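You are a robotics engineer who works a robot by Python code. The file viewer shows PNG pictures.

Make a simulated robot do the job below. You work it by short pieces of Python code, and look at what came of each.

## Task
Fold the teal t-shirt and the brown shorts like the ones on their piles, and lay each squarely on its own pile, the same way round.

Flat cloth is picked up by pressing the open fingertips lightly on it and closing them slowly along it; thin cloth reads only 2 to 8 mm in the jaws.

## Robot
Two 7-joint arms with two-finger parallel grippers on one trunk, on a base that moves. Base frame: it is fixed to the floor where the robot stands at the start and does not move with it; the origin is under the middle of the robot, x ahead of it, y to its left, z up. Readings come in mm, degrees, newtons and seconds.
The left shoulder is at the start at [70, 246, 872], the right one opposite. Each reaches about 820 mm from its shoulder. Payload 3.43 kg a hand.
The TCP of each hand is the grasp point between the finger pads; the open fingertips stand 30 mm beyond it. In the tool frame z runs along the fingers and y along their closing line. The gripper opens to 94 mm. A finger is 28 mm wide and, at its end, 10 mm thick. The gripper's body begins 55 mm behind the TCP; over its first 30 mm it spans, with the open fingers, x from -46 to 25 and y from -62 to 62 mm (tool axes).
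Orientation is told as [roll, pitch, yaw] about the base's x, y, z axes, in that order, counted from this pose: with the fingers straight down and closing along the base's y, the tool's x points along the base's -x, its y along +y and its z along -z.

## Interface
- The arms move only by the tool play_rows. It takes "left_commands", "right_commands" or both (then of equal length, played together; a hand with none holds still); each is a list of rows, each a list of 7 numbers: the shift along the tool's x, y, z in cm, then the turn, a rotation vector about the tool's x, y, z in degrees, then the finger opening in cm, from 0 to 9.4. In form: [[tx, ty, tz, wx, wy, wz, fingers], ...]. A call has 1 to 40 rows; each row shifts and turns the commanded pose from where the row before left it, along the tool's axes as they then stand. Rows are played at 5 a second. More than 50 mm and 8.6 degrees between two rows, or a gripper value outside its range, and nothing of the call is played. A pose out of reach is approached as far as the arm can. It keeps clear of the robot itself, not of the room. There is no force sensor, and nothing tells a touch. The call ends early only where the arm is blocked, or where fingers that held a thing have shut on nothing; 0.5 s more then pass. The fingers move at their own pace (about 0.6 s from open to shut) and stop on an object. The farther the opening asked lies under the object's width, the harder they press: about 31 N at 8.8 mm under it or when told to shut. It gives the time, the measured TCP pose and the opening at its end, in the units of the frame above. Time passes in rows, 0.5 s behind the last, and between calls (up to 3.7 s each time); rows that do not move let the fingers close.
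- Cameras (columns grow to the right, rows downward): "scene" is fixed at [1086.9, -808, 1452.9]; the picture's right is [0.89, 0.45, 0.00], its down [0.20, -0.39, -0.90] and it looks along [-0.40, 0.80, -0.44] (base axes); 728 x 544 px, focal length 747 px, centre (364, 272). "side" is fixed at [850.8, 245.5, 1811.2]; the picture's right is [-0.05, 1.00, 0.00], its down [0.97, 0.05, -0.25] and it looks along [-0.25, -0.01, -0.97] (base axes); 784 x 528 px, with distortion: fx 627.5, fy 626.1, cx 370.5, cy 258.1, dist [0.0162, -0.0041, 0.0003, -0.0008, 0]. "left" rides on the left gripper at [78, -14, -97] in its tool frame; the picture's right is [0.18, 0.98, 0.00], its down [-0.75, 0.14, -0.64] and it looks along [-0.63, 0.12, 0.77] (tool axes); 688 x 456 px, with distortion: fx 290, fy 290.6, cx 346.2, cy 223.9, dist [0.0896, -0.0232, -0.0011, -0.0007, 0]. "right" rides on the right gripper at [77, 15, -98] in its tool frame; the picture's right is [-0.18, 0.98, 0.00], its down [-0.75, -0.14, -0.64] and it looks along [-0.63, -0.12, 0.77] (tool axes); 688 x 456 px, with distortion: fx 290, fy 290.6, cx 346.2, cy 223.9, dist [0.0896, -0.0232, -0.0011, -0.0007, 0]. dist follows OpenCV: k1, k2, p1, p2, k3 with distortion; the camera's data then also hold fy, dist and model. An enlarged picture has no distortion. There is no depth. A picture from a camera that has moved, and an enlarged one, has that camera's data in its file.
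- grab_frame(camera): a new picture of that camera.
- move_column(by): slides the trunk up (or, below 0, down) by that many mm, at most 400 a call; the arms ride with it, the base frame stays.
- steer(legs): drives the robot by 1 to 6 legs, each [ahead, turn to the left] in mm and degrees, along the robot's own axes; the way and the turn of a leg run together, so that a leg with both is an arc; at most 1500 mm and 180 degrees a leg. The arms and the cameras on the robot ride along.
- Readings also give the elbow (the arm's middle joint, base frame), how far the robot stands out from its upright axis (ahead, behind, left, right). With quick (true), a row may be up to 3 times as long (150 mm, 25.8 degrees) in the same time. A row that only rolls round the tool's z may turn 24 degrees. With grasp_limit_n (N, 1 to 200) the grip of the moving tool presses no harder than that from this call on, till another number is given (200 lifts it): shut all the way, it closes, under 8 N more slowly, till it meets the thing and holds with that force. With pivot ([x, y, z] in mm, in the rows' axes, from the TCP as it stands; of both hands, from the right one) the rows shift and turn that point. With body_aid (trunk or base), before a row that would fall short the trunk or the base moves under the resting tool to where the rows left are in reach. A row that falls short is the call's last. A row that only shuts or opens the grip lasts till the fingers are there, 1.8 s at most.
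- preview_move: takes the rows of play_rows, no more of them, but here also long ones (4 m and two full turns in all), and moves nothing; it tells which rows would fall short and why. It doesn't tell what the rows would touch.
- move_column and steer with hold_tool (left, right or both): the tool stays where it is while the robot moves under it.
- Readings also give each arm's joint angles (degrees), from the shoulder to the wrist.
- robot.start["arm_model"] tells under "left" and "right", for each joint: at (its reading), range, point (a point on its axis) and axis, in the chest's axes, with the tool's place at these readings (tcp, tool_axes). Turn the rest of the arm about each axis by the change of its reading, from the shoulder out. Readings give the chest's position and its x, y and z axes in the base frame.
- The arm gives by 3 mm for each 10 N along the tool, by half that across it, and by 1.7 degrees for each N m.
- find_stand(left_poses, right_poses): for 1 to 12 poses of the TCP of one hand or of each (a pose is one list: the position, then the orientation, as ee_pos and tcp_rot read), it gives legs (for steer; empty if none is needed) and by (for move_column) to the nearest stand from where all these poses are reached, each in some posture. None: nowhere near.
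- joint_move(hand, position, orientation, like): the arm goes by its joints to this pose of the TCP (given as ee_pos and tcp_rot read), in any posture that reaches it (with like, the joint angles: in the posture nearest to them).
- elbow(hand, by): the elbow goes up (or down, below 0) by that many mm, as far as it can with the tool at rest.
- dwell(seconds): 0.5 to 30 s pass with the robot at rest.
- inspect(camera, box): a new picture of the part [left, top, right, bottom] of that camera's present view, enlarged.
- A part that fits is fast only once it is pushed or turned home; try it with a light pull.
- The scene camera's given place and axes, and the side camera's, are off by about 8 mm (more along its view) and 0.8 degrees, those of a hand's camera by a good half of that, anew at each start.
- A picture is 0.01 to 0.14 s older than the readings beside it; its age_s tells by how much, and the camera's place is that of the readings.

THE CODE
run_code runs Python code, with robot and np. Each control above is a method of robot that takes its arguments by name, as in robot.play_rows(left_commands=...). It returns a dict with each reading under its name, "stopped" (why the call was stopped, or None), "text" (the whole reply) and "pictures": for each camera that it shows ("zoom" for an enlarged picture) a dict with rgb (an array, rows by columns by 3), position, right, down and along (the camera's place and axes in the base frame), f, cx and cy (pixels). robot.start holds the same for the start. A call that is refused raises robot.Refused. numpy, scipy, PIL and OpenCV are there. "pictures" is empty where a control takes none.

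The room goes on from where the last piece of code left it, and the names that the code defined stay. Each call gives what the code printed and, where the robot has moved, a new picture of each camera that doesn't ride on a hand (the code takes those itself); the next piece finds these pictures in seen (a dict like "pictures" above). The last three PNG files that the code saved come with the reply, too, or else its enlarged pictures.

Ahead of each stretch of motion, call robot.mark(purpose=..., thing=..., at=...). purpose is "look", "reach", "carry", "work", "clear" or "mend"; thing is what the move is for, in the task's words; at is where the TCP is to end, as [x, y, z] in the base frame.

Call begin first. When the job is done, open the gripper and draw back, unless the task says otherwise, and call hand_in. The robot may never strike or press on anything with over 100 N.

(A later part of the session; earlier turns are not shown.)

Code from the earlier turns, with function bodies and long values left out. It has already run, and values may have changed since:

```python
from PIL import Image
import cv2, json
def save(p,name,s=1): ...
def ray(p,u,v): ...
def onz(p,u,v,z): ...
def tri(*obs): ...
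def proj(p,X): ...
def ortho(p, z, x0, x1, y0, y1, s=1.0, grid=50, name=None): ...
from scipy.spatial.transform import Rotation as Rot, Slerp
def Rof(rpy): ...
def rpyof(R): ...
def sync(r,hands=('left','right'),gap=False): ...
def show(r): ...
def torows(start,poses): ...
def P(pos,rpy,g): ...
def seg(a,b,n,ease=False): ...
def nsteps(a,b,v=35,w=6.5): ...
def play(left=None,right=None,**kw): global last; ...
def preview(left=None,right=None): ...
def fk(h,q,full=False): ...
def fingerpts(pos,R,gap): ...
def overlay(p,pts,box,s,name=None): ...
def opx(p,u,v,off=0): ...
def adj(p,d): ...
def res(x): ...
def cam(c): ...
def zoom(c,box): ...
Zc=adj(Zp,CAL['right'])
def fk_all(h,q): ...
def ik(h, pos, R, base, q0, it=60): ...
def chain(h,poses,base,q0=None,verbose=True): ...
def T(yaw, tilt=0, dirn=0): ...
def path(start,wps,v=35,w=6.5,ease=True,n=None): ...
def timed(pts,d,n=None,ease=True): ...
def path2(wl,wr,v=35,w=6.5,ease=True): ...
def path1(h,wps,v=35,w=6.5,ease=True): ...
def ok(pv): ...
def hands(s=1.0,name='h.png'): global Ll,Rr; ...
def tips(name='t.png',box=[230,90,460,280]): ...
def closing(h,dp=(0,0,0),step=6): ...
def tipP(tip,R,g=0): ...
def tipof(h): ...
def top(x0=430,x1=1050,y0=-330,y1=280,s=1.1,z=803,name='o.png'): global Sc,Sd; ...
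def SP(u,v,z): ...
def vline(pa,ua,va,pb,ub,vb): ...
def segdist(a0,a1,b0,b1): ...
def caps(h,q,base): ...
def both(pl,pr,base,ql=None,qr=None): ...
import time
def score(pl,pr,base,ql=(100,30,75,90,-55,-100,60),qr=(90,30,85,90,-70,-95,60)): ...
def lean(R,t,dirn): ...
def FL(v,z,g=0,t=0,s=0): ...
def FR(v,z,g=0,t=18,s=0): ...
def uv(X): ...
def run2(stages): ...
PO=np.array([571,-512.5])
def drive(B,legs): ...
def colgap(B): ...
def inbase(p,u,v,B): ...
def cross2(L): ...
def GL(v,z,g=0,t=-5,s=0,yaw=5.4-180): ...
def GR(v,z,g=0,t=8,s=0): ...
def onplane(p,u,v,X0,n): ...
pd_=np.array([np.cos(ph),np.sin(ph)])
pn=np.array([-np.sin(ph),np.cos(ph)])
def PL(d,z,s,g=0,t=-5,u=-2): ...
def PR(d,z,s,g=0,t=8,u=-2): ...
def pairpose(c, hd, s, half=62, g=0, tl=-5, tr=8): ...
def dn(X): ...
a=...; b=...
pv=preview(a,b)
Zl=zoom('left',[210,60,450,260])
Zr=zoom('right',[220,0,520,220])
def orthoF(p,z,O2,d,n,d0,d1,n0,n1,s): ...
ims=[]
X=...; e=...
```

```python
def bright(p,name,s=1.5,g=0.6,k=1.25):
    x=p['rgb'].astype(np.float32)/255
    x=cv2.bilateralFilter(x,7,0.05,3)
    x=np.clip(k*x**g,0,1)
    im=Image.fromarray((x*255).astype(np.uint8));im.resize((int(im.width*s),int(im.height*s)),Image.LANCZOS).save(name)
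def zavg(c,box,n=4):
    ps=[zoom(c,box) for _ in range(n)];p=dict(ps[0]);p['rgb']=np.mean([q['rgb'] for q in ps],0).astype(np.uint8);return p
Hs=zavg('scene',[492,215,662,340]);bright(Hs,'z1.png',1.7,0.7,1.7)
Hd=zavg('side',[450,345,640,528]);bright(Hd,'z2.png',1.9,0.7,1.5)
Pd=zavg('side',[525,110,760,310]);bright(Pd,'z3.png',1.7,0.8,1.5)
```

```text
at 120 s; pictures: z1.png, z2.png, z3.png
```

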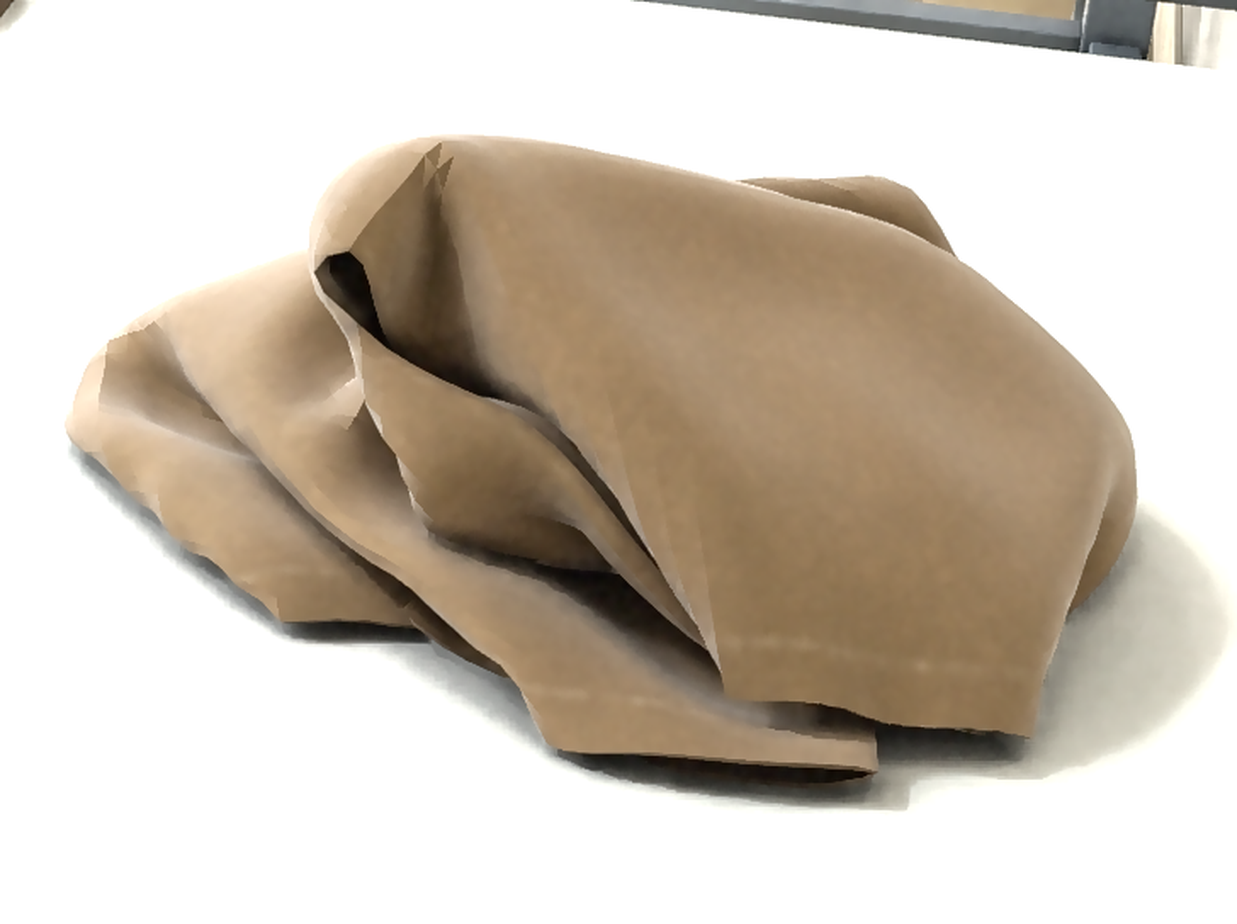

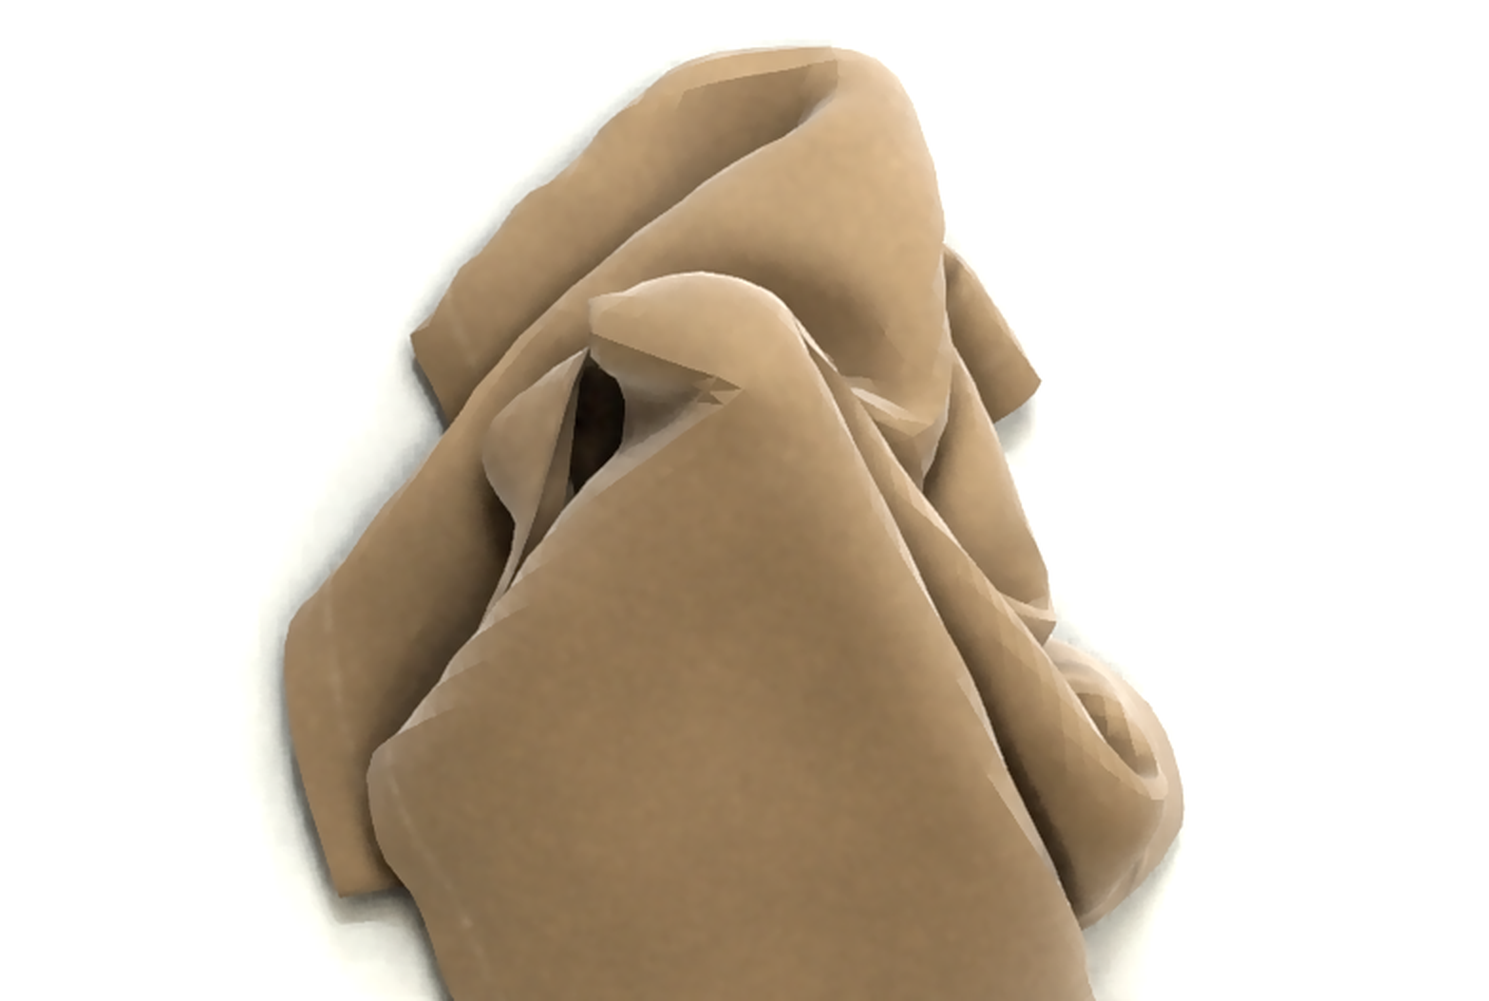

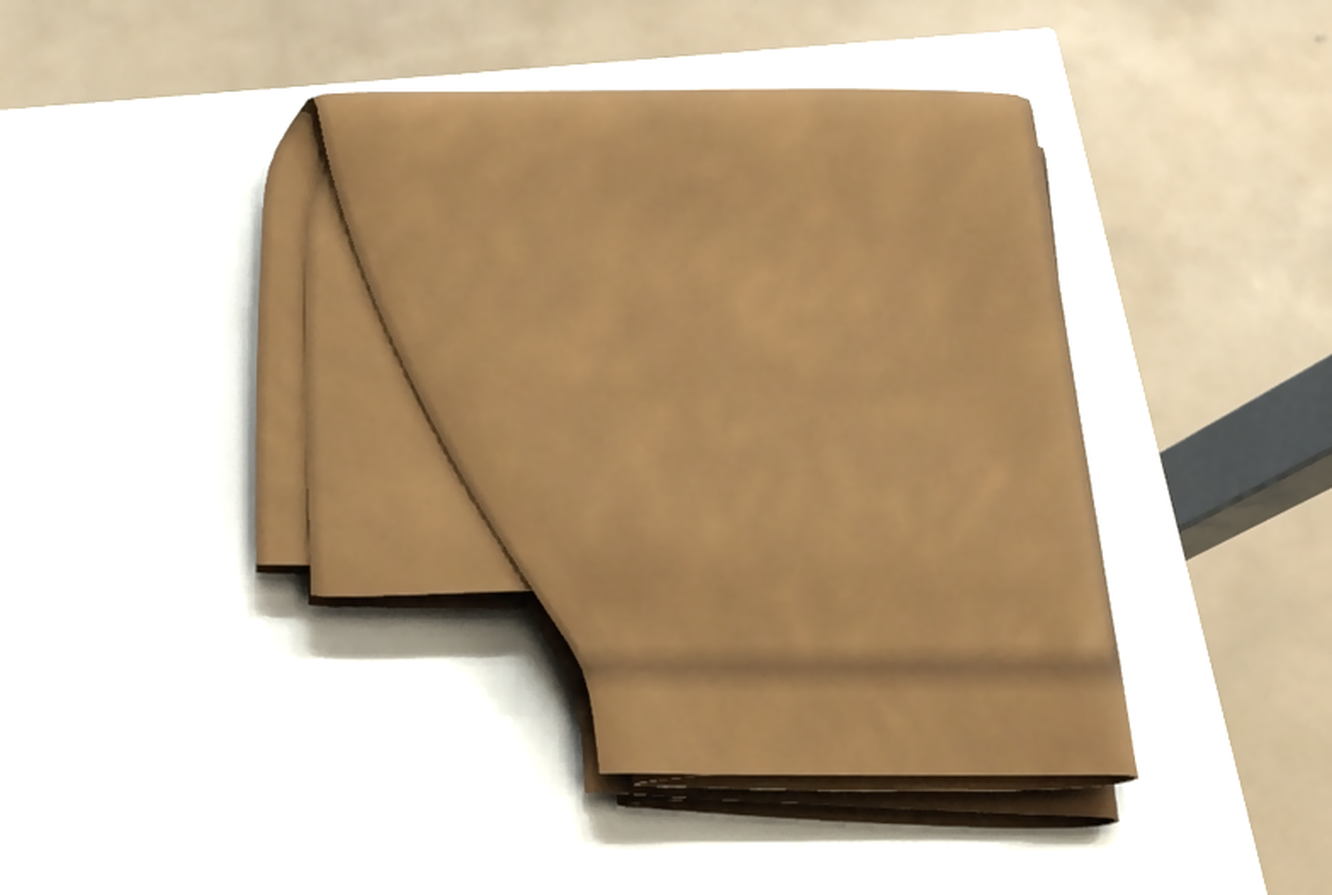

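```python
print('tab',onz(Hd,1040/1.9,380/1.9,805),'top hem',tri((Hs,725/1.7,698/1.7),(Hd,375/1.9,757/1.9)),onz(Hs,1030/1.7,738/1.7,815))
print('peak',tri((Hs,440/1.7,148/1.7),(Hd,740/1.9,390/1.9)),'low hem',tri((Hs,878/1.7,772/1.7),(Hd,340/1.9,893/1.9)),'third',tri((Hs,285/1.7,622/1.7),(Hd,412/1.9,336/1.9)))
print(drive((318,-20,-43.1,1072),[[-330,0],[195,50]]))
robot.mark(purpose='reach',thing='brown shorts',at=[830,560,1000])
r=robot.steer(legs=[[-330,0],[195,50]]);last=r;sync(r);show(r)
hands()
```

```text
tab [823.5 590.3 805. ] top hem (array([932.5, 400.9, 813. ]), [0.5, 0.5]) [1002.1  409.4  815. ]
peak (array([832.6, 478.1, 910.5]), [0.2, 0.2]) low hem (array([969.9, 392.8, 806. ]), [0.8, 0.8]) third (array([820. , 413.2, 801.6]), [0.6, 0.6])
(np.float64(256.5713942364579), np.float64(146.8025483583774), 6.899999999999999, 1072)
t 124.8 stopped None base [252.9, 142.2, 6.2] chest [256.2, 142.7, 1072.7]
  left [734.8, 137.0, 1057.5] [25.3, -4.7, -67.2] gap 79.9 q [113.7, 8.7, 92.0, 92.1, -53.3, -116.3, 49.0] el [561.0, 439.1, 1191.0]
  right [832.0, -50.9, 1066.9] [-25.3, -7.4, 118.1] gap 80.3 q [87.7, 58.7, 119.8, 99.6, -52.0, -111.5, -32.8] el [550.0, -308.0, 1081.0]
at 125 s; pictures: scene, side, h.png
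```

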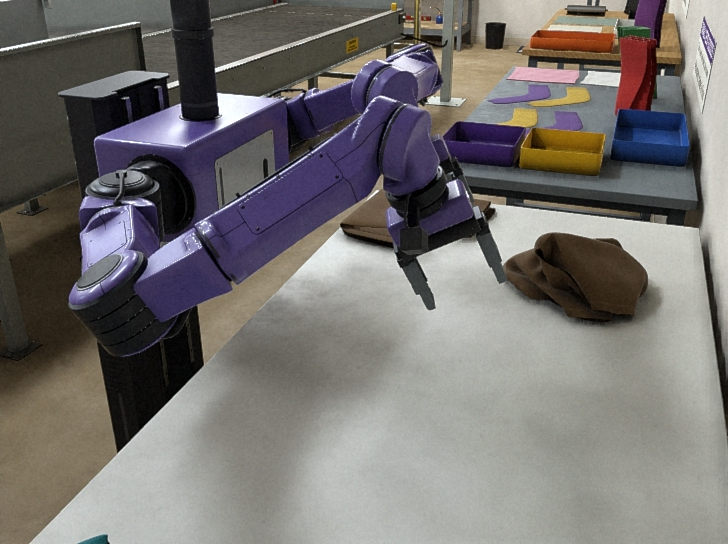

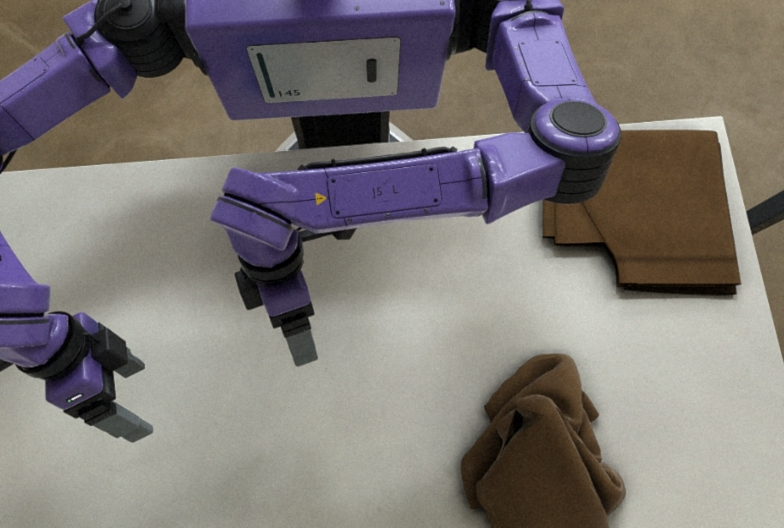

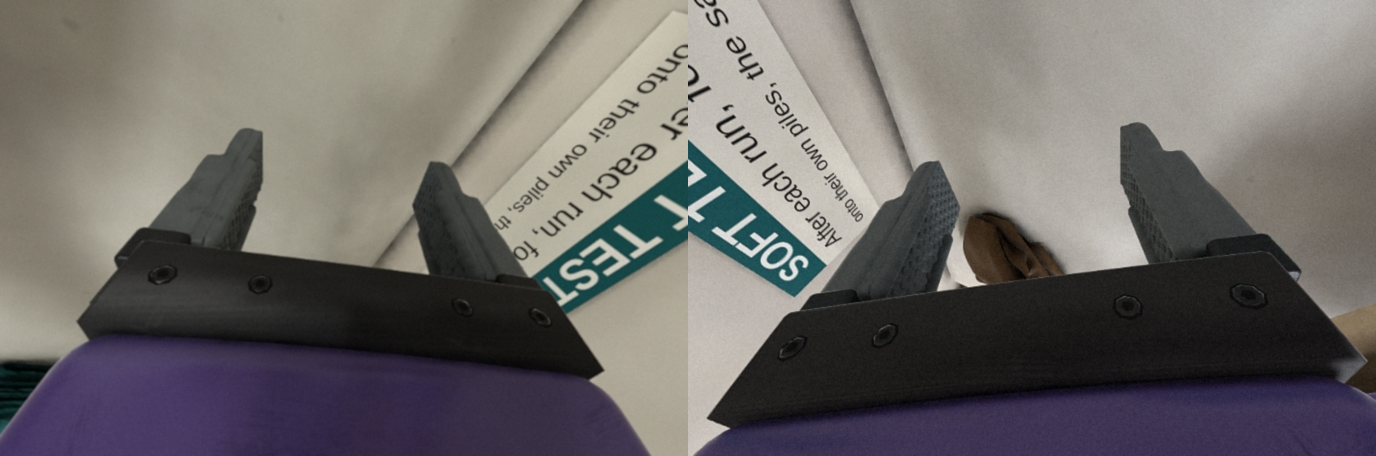

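```python
a=path1('left',[tipP([790,420,1010],T(-80,12),70),tipP([825,625,945],T(-90,0),70)],38)
b=path1('right',[tipP([720,-120,1050],T(80,15),70)],25)
pv=preview(a,b)
if ok(pv):
    play(a,b);Ll=cam('left');bright(Ll,'l.png',1.6,0.7,1.4)
```

```text
every row is in reach
t 128.7 stopped None base [252.9, 142.2, 6.2] chest [255.7, 142.3, 1074.5]
  left [824.2, 624.7, 975.2] [0.0, -0.2, -90.0] gap 70.9 q [91.1, 45.8, 106.3, 54.9, -51.1, -131.5, -40.3] el [498.0, 606.0, 1087.0]
  right [711.8, -120.1, 1078.9] [-15.1, -2.6, 80.3] gap 70.6 q [106.7, 75.4, 106.1, 120.7, -31.6, -134.7, 22.5] el [476.0, -356.0, 1111.0]
  err {'left': array([-0.8, -0.3,  0.2]), 'right': array([-0.4, -0.1, -0.1])}
at 129 s; pictures: scene, side, l.png
```

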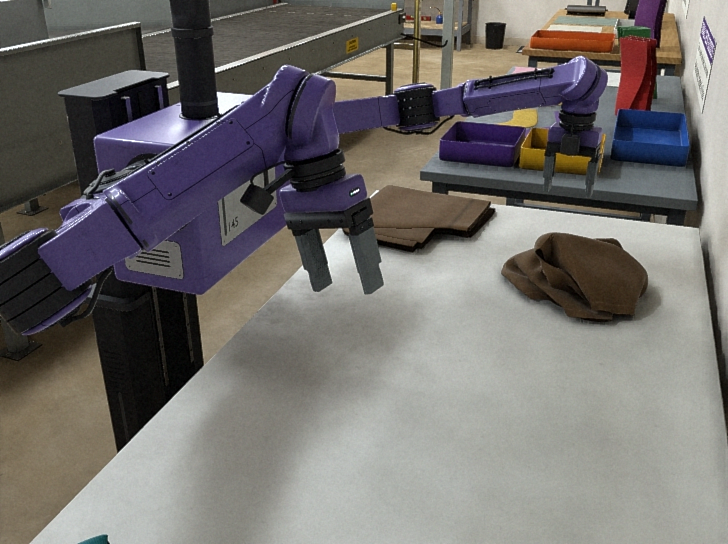

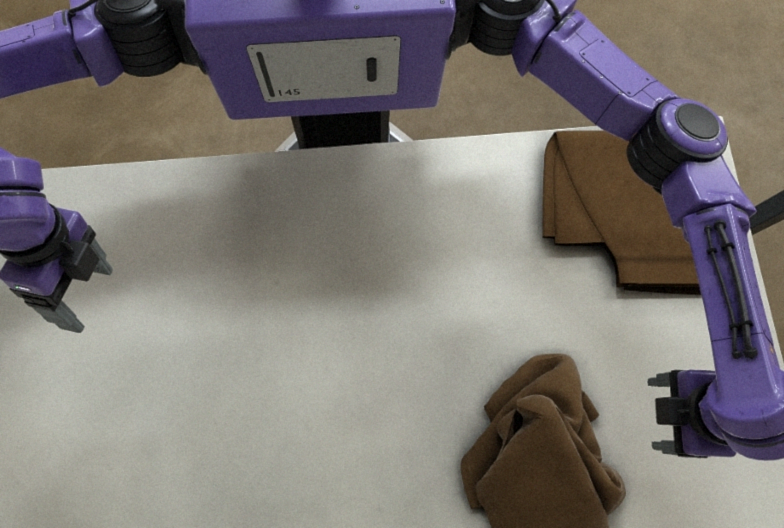

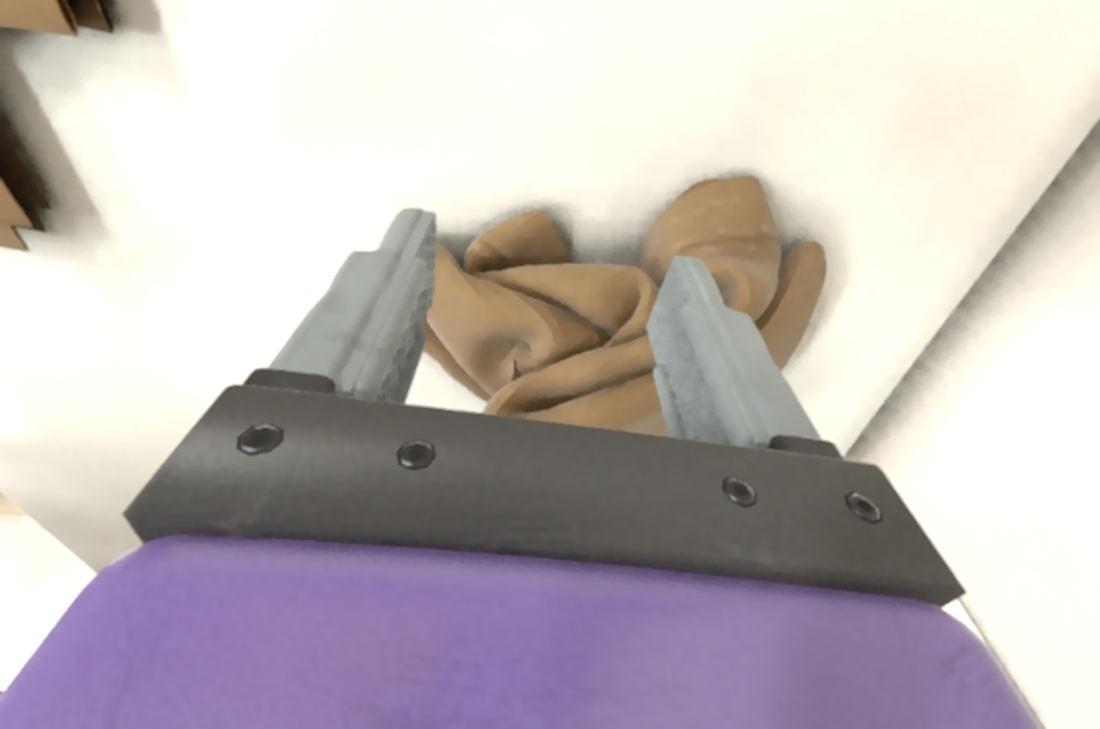

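```python
H1=zavg('left',[270,100,420,200]);bright(H1,'z1.png',1.8,0.9,2.2)
H2=zavg('left',[385,100,535,230]);bright(H2,'z2.png',2.0,0.9,2.2)
H3=zavg('side',[555,375,635,440]);bright(H3,'z3.png',1.3,0.9,2.0)
```

```text
at 129 s; pictures: z1.png, z2.png, z3.png
```

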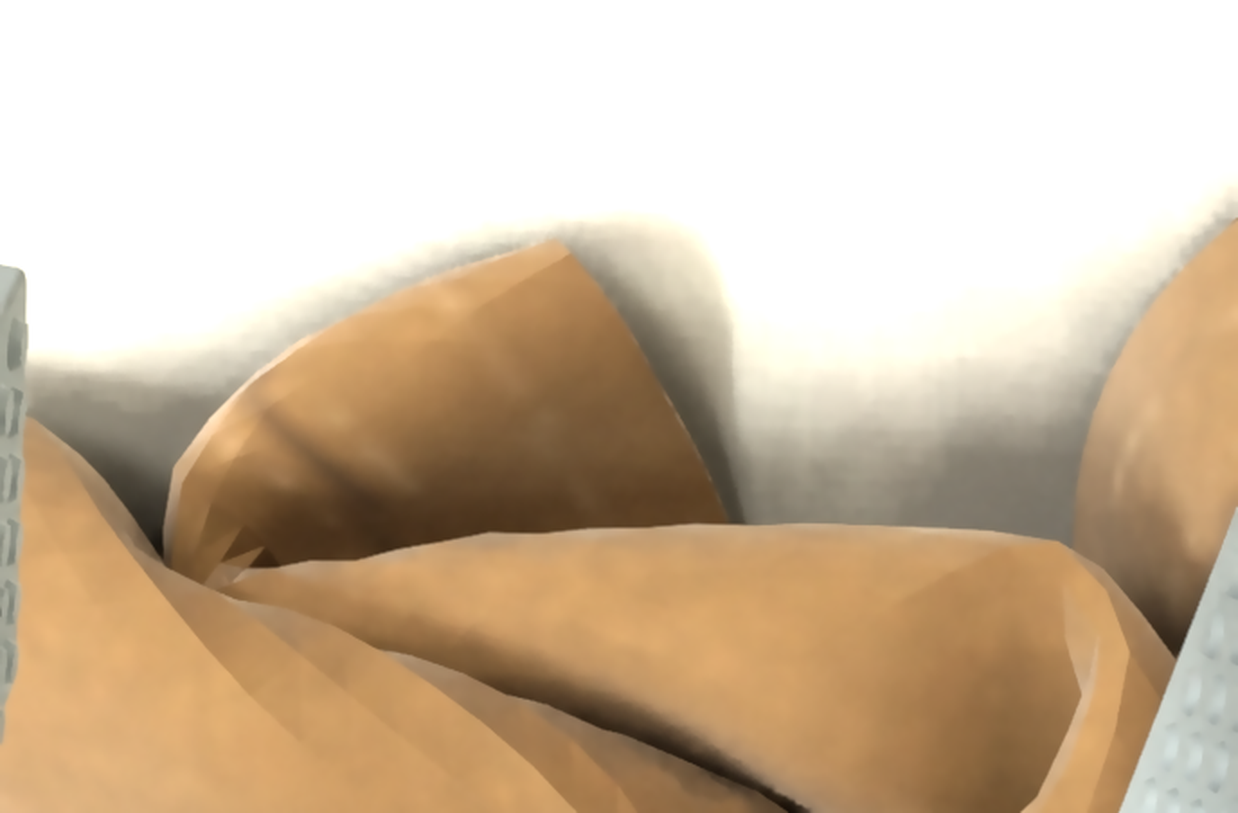

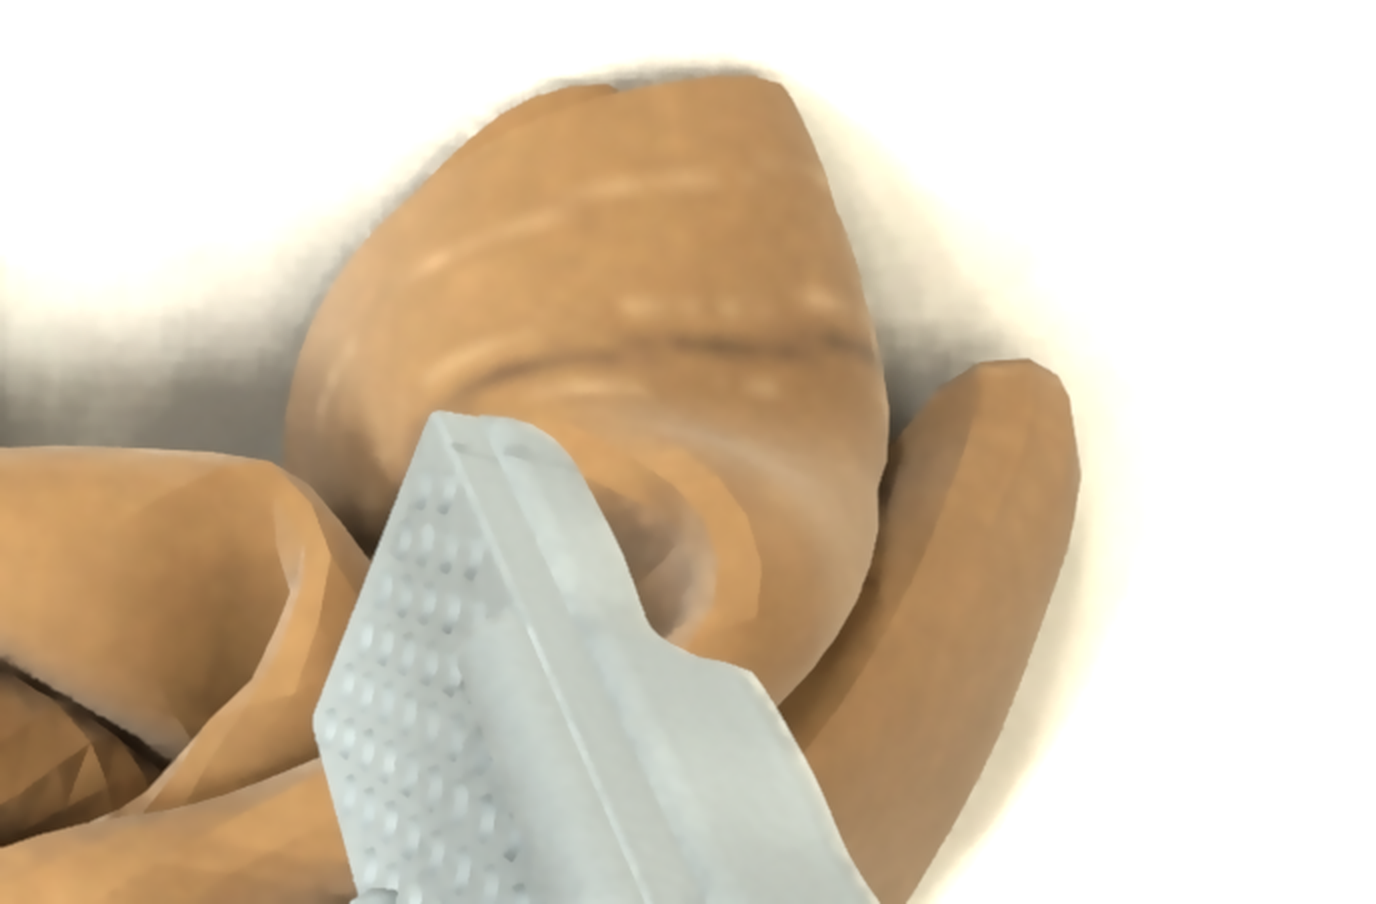

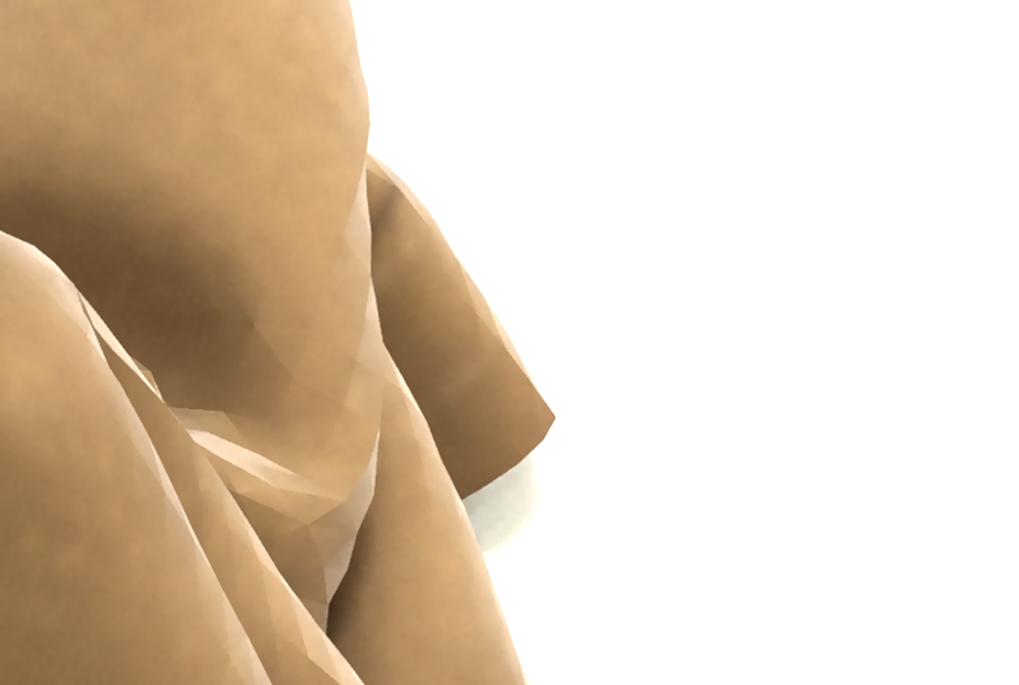

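```python
tn=np.array([np.cos(np.radians(7.3)),np.sin(np.radians(7.3))]);tl_=np.array([-tn[1],tn[0]]);TO=np.array([407.,0])
def TP(dep,lat,z): return np.r_[TO+dep*tn+lat*tl_,z]
def feas(h,tip,yaw,base,svals,tvals,hd,q0):
    best=None
    for s in svals:
        for t in tvals:
            ps=tipP(tip,lean(T(yaw,t,hd),s,hd-90))
            q,e,el=ik(h,ps[0],ps[1],base,q0,25)
            m=min(q[1]+23,q[3]-15,144-q[3],164-abs(q[5]),170-q[0],164-abs(q[4]),172-abs(q[6]))
            Rb=Rot.from_euler('z',-base[2],degrees=True).as_matrix()
            cl=1e9
            for k in (0,110,220):
                w=Rb@(tip-k*ps[1][:,2]-[base[0],base[1],base[3]]);dd=np.maximum(np.abs(w-[-20,0,-30])-[140,190,140],0);cl=min(cl,np.linalg.norm(dd)-65)
            if e<2 and cl>15 and el[2]>920 and (best is None or m>best[0]): best=(round(m),s,t)
    return best
t0=time.time();res_=[]
for mode in ('away','toward'):
  for bx,hdg in ((300,-38),(320,-20),(230,-38),(260,-20)):
    for off in (50,150,250,350):
        B=(bx,0,hdg,1100);l0,l1=off,off-540
        pts=[(l0,1300),((l0+l1)/2,1060),(l1,830)] if mode=='away' else [(l1,1300),((l0+l1)/2,1060),(l0,830)]
        out=[]
        for lat,z in pts:
            out.append(feas('left',TP(345+190,lat,z),7.3-180,B,(-45,0,45),(0,25),7.3,(110,30,80,90,-50,-110,-40)))
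            if out[-1] is None: break
            out.append(feas('right',TP(345-190,lat,z),7.3,B,(-45,0,45),(0,25),7.3,(110,30,80,90,-50,-110,80)))
            if out[-1] is None: break
        if out[-1] is not None: print(mode,B,off,out)
print(time.time()-t0)
```

```text
away (300, 0, -38, 1100) 50 [(31, 45, 25), (29, -45, 25), (52, 45, 0), (41, -45, 0), (31, 45, 25), (61, -45, 25)]
away (300, 0, -38, 1100) 150 [(19, 45, 25), (15, -45, 25), (43, 45, 0), (34, -45, 0), (45, 45, 0), (58, -45, 0)]
away (300, 0, -38, 1100) 250 [(0, -45, 0), (0, -45, 25), (40, 45, 0), (33, -45, 0), (62, 45, 0), (49, -45, 0)]
away (320, 0, -20, 1100) 150 [(41, 45, 25), (25, -45, 25), (55, 45, 0), (24, 0, 0), (28, 45, 25), (41, -45, 0)]
away (320, 0, -20, 1100) 250 [(35, 45, 25), (9, -45, 25), (49, 45, 0), (29, 0, 0), (46, 45, 0), (26, -45, 0)]
away (230, 0, -38, 1100) 150 [(29, 45, 25), (7, -45, 25), (62, 45, 0), (37, -45, 0), (44, 45, 25), (61, -45, 25)]
away (260, 0, -20, 1100) 150 [(45, 45, 25), (24, -45, 25), (55, 45, 0), (35, 0, 0), (-4, 45, 25), (54, -45, 0)]
away (260, 0, -20, 1100) 250 [(39, 45, 25), (5, -45, 25), (63, 45, 0), (26, -45, 0), (45, 45, 25), (39, -45, 0)]
2.0009710788726807
at 129 s; pictures: none, as the robot has not moved
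```

```python
print('corner',tri((H1,560/1.8,242/1.8),(H3,555/1.3,418/1.3)))
print('dark line at edge',tri((H1,262/1.8,402/1.8),(H3,397/1.3,187/1.3)))
print('upper corner',tri((H1,1062/1.8,543/1.8),(Hd,1055/1.9,622/1.9)),'upper near',tri((H1,230/1.8,580/1.8),(H3,383/1.3,345/1.3)))
print('waist edge',onz(H1,727/1.8,520/1.8,812),onz(H3,463/1.3,497/1.3,812))
print('far lobe',onz(H2,785/2,85/2,805),tri((H2,785/2,85/2),(Hd,1150/1.9,885/1.9)))
a=ortho(Ll,815,740,980,500,680,4);b=ortho(Hd,815,740,980,500,680,4)
Image.fromarray((np.clip(1.6*(np.hstack([a,b])/255)**0.8,0,1)*255).astype(np.uint8)).save('o.png')
```

```text
corner (array([823.6, 590.2, 806.5]), [0.4, 0.4])
dark line at edge (array([792. , 566.9, 811.4]), [0.1, 0.1])
upper corner (array([884.9, 579.6, 836. ]), [3.3, 3.3]) upper near (array([804. , 556.9, 835.5]), [11.8, 11.8])
waist edge [848.4 562.2 812. ] [836.  574.5 812. ]
far lobe [939.5 627.8 805. ] (array([956.4, 622. , 777.3]), [3.7, 3.7])
at 129 s; pictures: o.png
```

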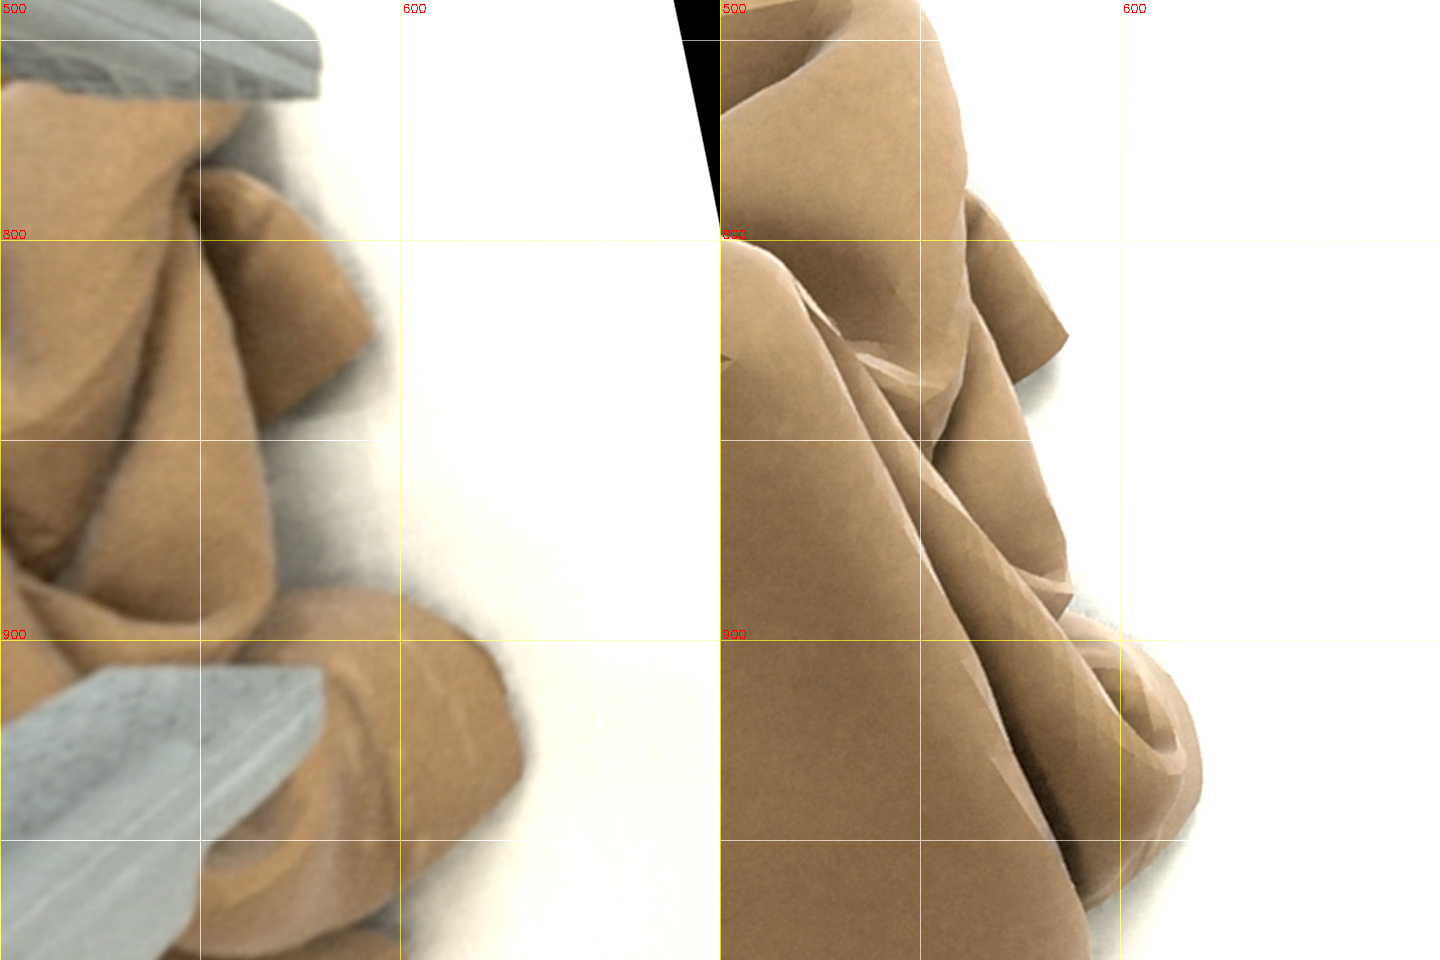

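```python
Rg=T(-82,10,-82)
a=path1('left',[tipP([821,588,860],Rg,54),tipP([821,577,818],Rg,54)],22)
pv=preview(a)
if ok(pv):
    robot.mark(purpose='reach',thing='brown shorts',at=[821,582,831])
    play(a);bright(zoom('left',[230,80,460,260]),'z1.png',1.4,0.9,1.8);bright(zoom('side',[555,375,635,440]),'z2.png',1,0.9,1.8)
```

```text
every row is in reach
t 130.8 stopped None base [252.9, 142.2, 6.2] chest [255.8, 142.5, 1073.7]
  left [819.7, 582.6, 848.0] [0.1, -10.0, -82.1] gap 54.7 q [76.6, 49.9, 106.0, 63.3, -56.2, -107.6, -42.0] el [479.1, 620.0, 1034.0]
  right [711.9, -119.9, 1078.9] [-15.1, -2.6, 80.3] gap 70.6 q [106.8, 75.3, 106.1, 120.6, -31.4, -134.8, 22.6] el [476.0, -355.0, 1111.0]
  err {'left': array([-0.6,  0.4,  0.5])}
at 131 s; pictures: scene, side, z1.png, z2.png
```

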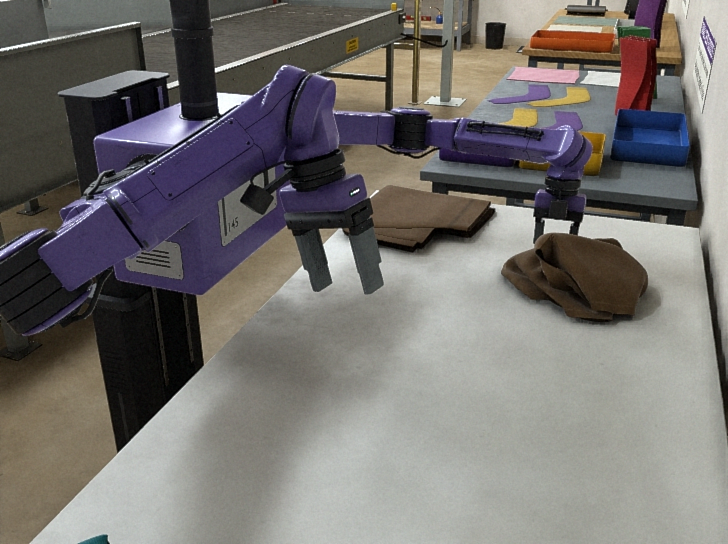

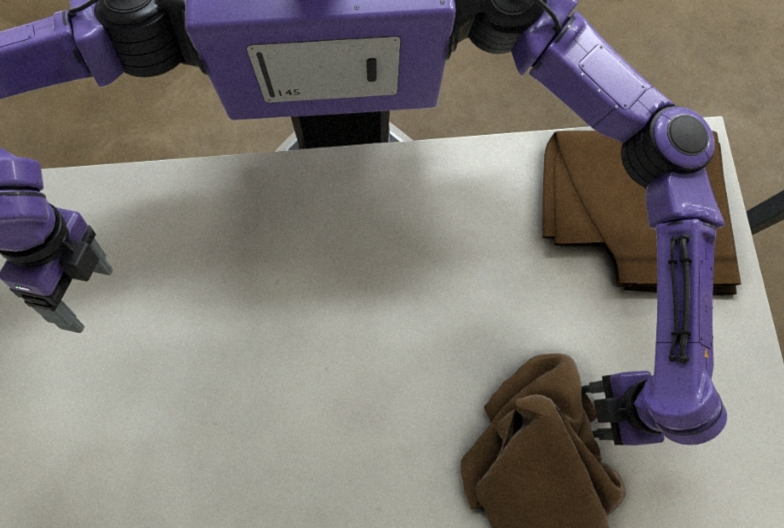

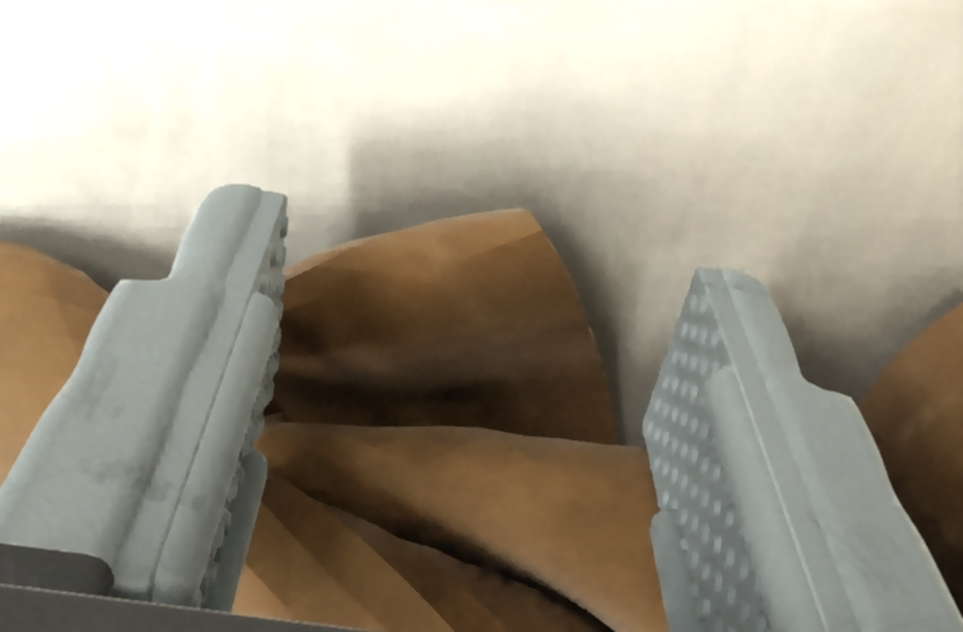

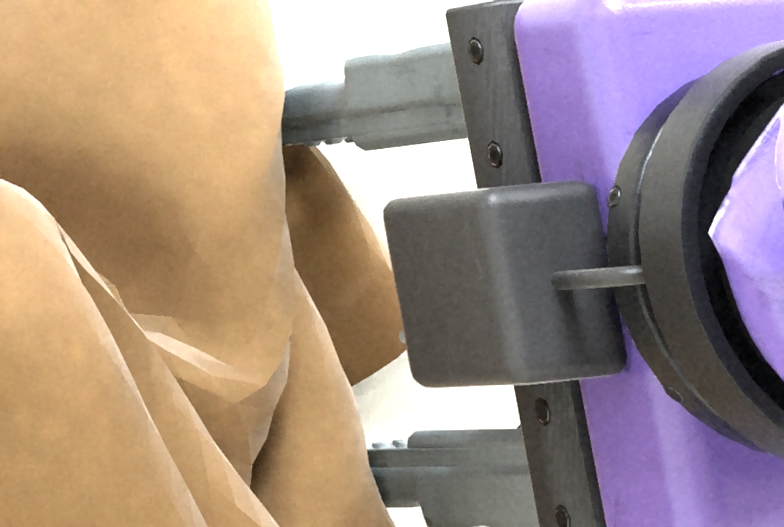

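```python
a=path1('left',[tipP([820,573,801],Rg,54)],8)
play(a)
play(closing('left',(-5,3,0.3),6))
bright(zoom('left',[230,80,460,260]),'z1.png',1.4,0.9,1.8)
```

```text
t 132.4 stopped None base [252.9, 142.2, 6.2] chest [255.3, 142.2, 1073.1]
  left [818.1, 578.6, 832.0] [0.1, -9.9, -82.1] gap 51.8 q [74.0, 49.6, 107.6, 63.7, -58.2, -106.2, -42.4] el [478.0, 618.0, 1024.0]
  right [711.4, -120.2, 1079.0] [-15.1, -2.6, 80.3] gap 70.6 q [106.9, 75.3, 106.1, 120.5, -31.3, -135.0, 22.7] el [476.0, -355.0, 1110.0]
  err {'left': array([-1.2,  0.4,  1.5])}
t 135.7 stopped None base [252.9, 142.2, 6.2] chest [255.6, 142.2, 1073.1]
  left [813.9, 580.9, 832.0] [0.2, -10.2, -82.1] gap 4.7 q [73.8, 50.8, 107.5, 65.1, -57.9, -105.8, -42.5] el [473.0, 622.0, 1025.0]
  right [711.7, -120.3, 1078.9] [-15.1, -2.6, 80.3] gap 70.6 q [106.9, 75.3, 106.1, 120.5, -31.3, -135.0, 22.7] el [476.0, -355.0, 1111.0]
  err {'left': array([-0.4, -0.3,  1.2])}
at 136 s; pictures: scene, side, z1.png
```

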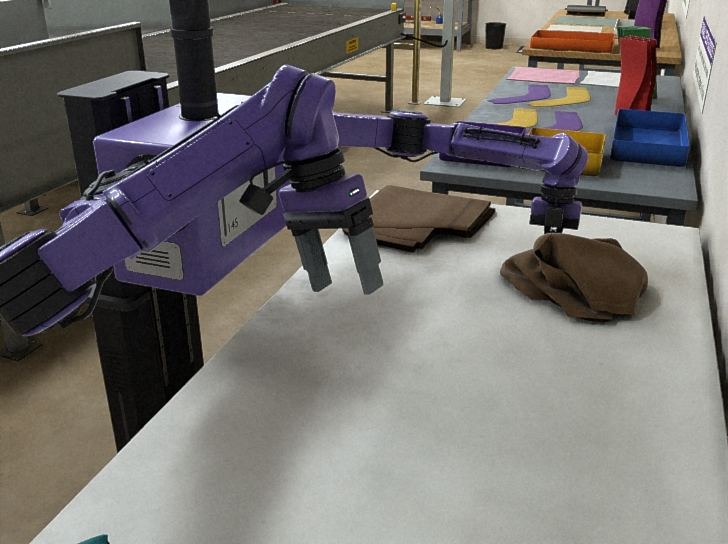

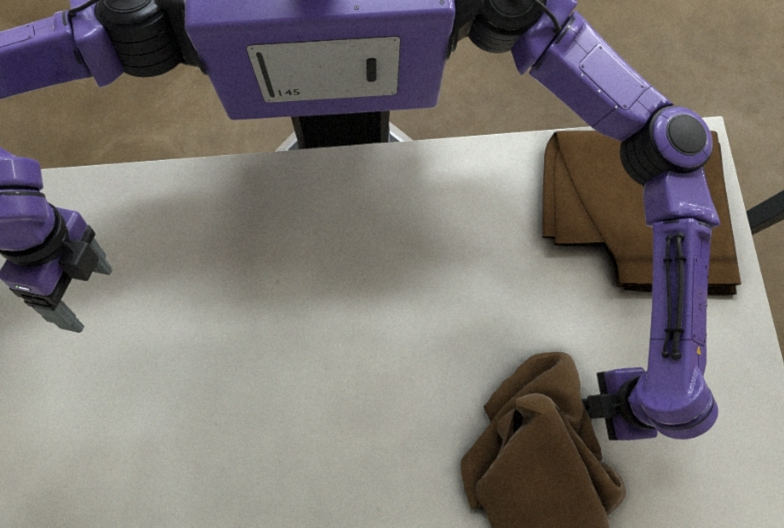

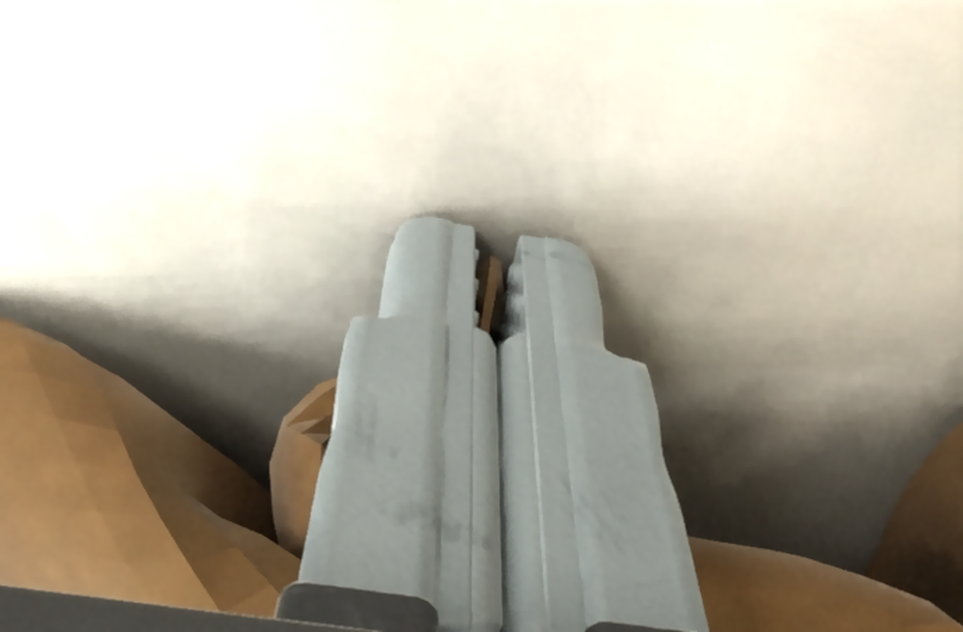

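```python
a=path1('left',[tipP([812,590,850],T(-82,12,-82)),tipP([800,560,950],T(-82,18,-75)),tipP([785,490,1090],T(-82,24,-65))],24)
pv=preview(a)
if ok(pv):
    robot.mark(purpose='work',thing='brown shorts',at=[720,290,1500])
    play(a)
    if last['left_finger_gap']>2:
        r=robot.move_column(by=150);last=r;sync(r);show(r)
        a,b=path2([tipP([750,380,1380],T(-82,30,-55)),tipP([730,280,1490],T(-82,36,-50))],[tipP([670,-110,1170],T(80,25),70),tipP([620,-100,1140],T(80,35),70)],26)
        pv=preview(a,b)
        if ok(pv): play(a,b);hands()
```

```text
every row is in reach
t 139.6 stopped None base [252.9, 142.2, 6.2] chest [256.0, 142.7, 1073.6]
  left [779.1, 501.2, 1117.0] [7.5, -22.9, -83.5] gap 4.3 q [101.8, 53.6, 109.7, 76.3, -25.9, -128.6, -11.6] el [460.9, 631.0, 1123.0]
  right [712.1, -119.8, 1078.8] [-15.1, -2.5, 80.3] gap 70.6 q [106.8, 75.3, 106.1, 120.6, -31.4, -134.9, 22.6] el [476.0, -355.0, 1111.0]
  err {'left': array([-0.7,  0.1, -0.4])}
t 142.3 stopped None base [252.9, 142.2, 6.2] chest [255.9, 142.7, 1221.6]
  left [779.1, 501.8, 1266.4] [7.5, -23.0, -83.5] gap 4.3 q [101.8, 53.4, 110.0, 76.0, -25.7, -129.0, -11.4] el [462.0, 630.0, 1272.0]
  right [712.1, -120.0, 1228.3] [-15.1, -2.5, 80.3] gap 70.6 q [106.4, 75.1, 106.8, 120.3, -31.0, -135.5, 23.0] el [477.0, -355.0, 1259.0]
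right hand would fall short: row 11, 12, 13, 14, 15, 16 (row 11: joint 4 at its end (1 is at the shoulder); short by 10.0 mm and 2.0 degrees; the last pose is in reach with the trunk moved by -150.0 mm; with body_aid the robot looks for a place from which the rows are in reach)
at 143 s; pictures: scene, side
```

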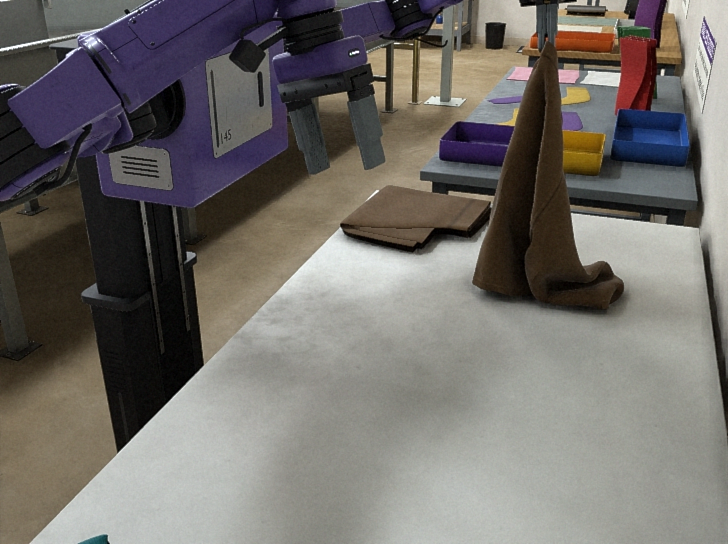

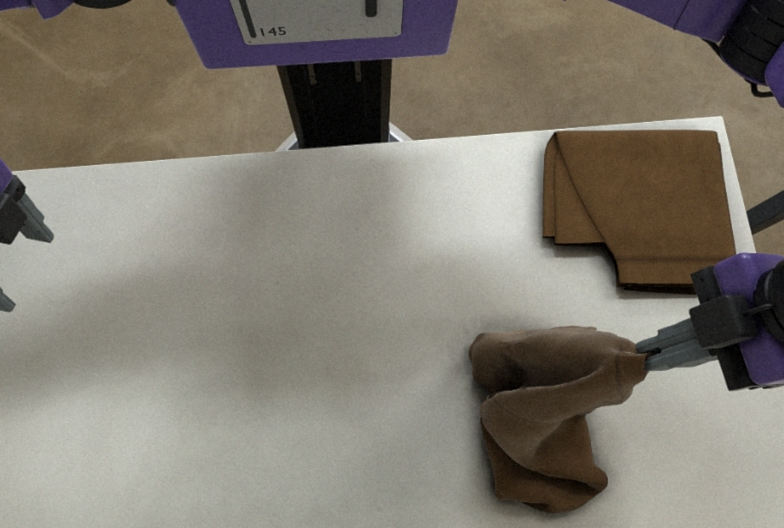

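```python
a=path1('left',[tipP([755,400,1380],T(-82,30,-55)),tipP([735,290,1490],T(-82,36,-50))],26)
pv=preview(a)
if ok(pv):
    play(a);hands()
    bright(zoom('scene',[380,0,660,340]),'z1.png',1.8,0.8,1.6)
```

```text
every row is in reach
t 148.0 stopped None base [252.9, 142.2, 6.2] chest [256.0, 142.3, 1223.2]
  left [723.7, 302.1, 1514.7] [21.1, -29.6, -87.9] gap 4.3 q [130.9, 26.1, 110.5, 60.6, -18.2, -129.8, 11.5] el [484.1, 519.0, 1409.0]
  right [712.3, -120.4, 1228.9] [-15.1, -2.6, 80.3] gap 70.6 q [106.3, 75.2, 106.8, 120.5, -31.2, -135.2, 22.9] el [477.0, -355.0, 1260.1]
  err {'left': array([ 0. , -1.4,  0.4])}
at 150 s; pictures: scene, side, h.png, z1.png
```

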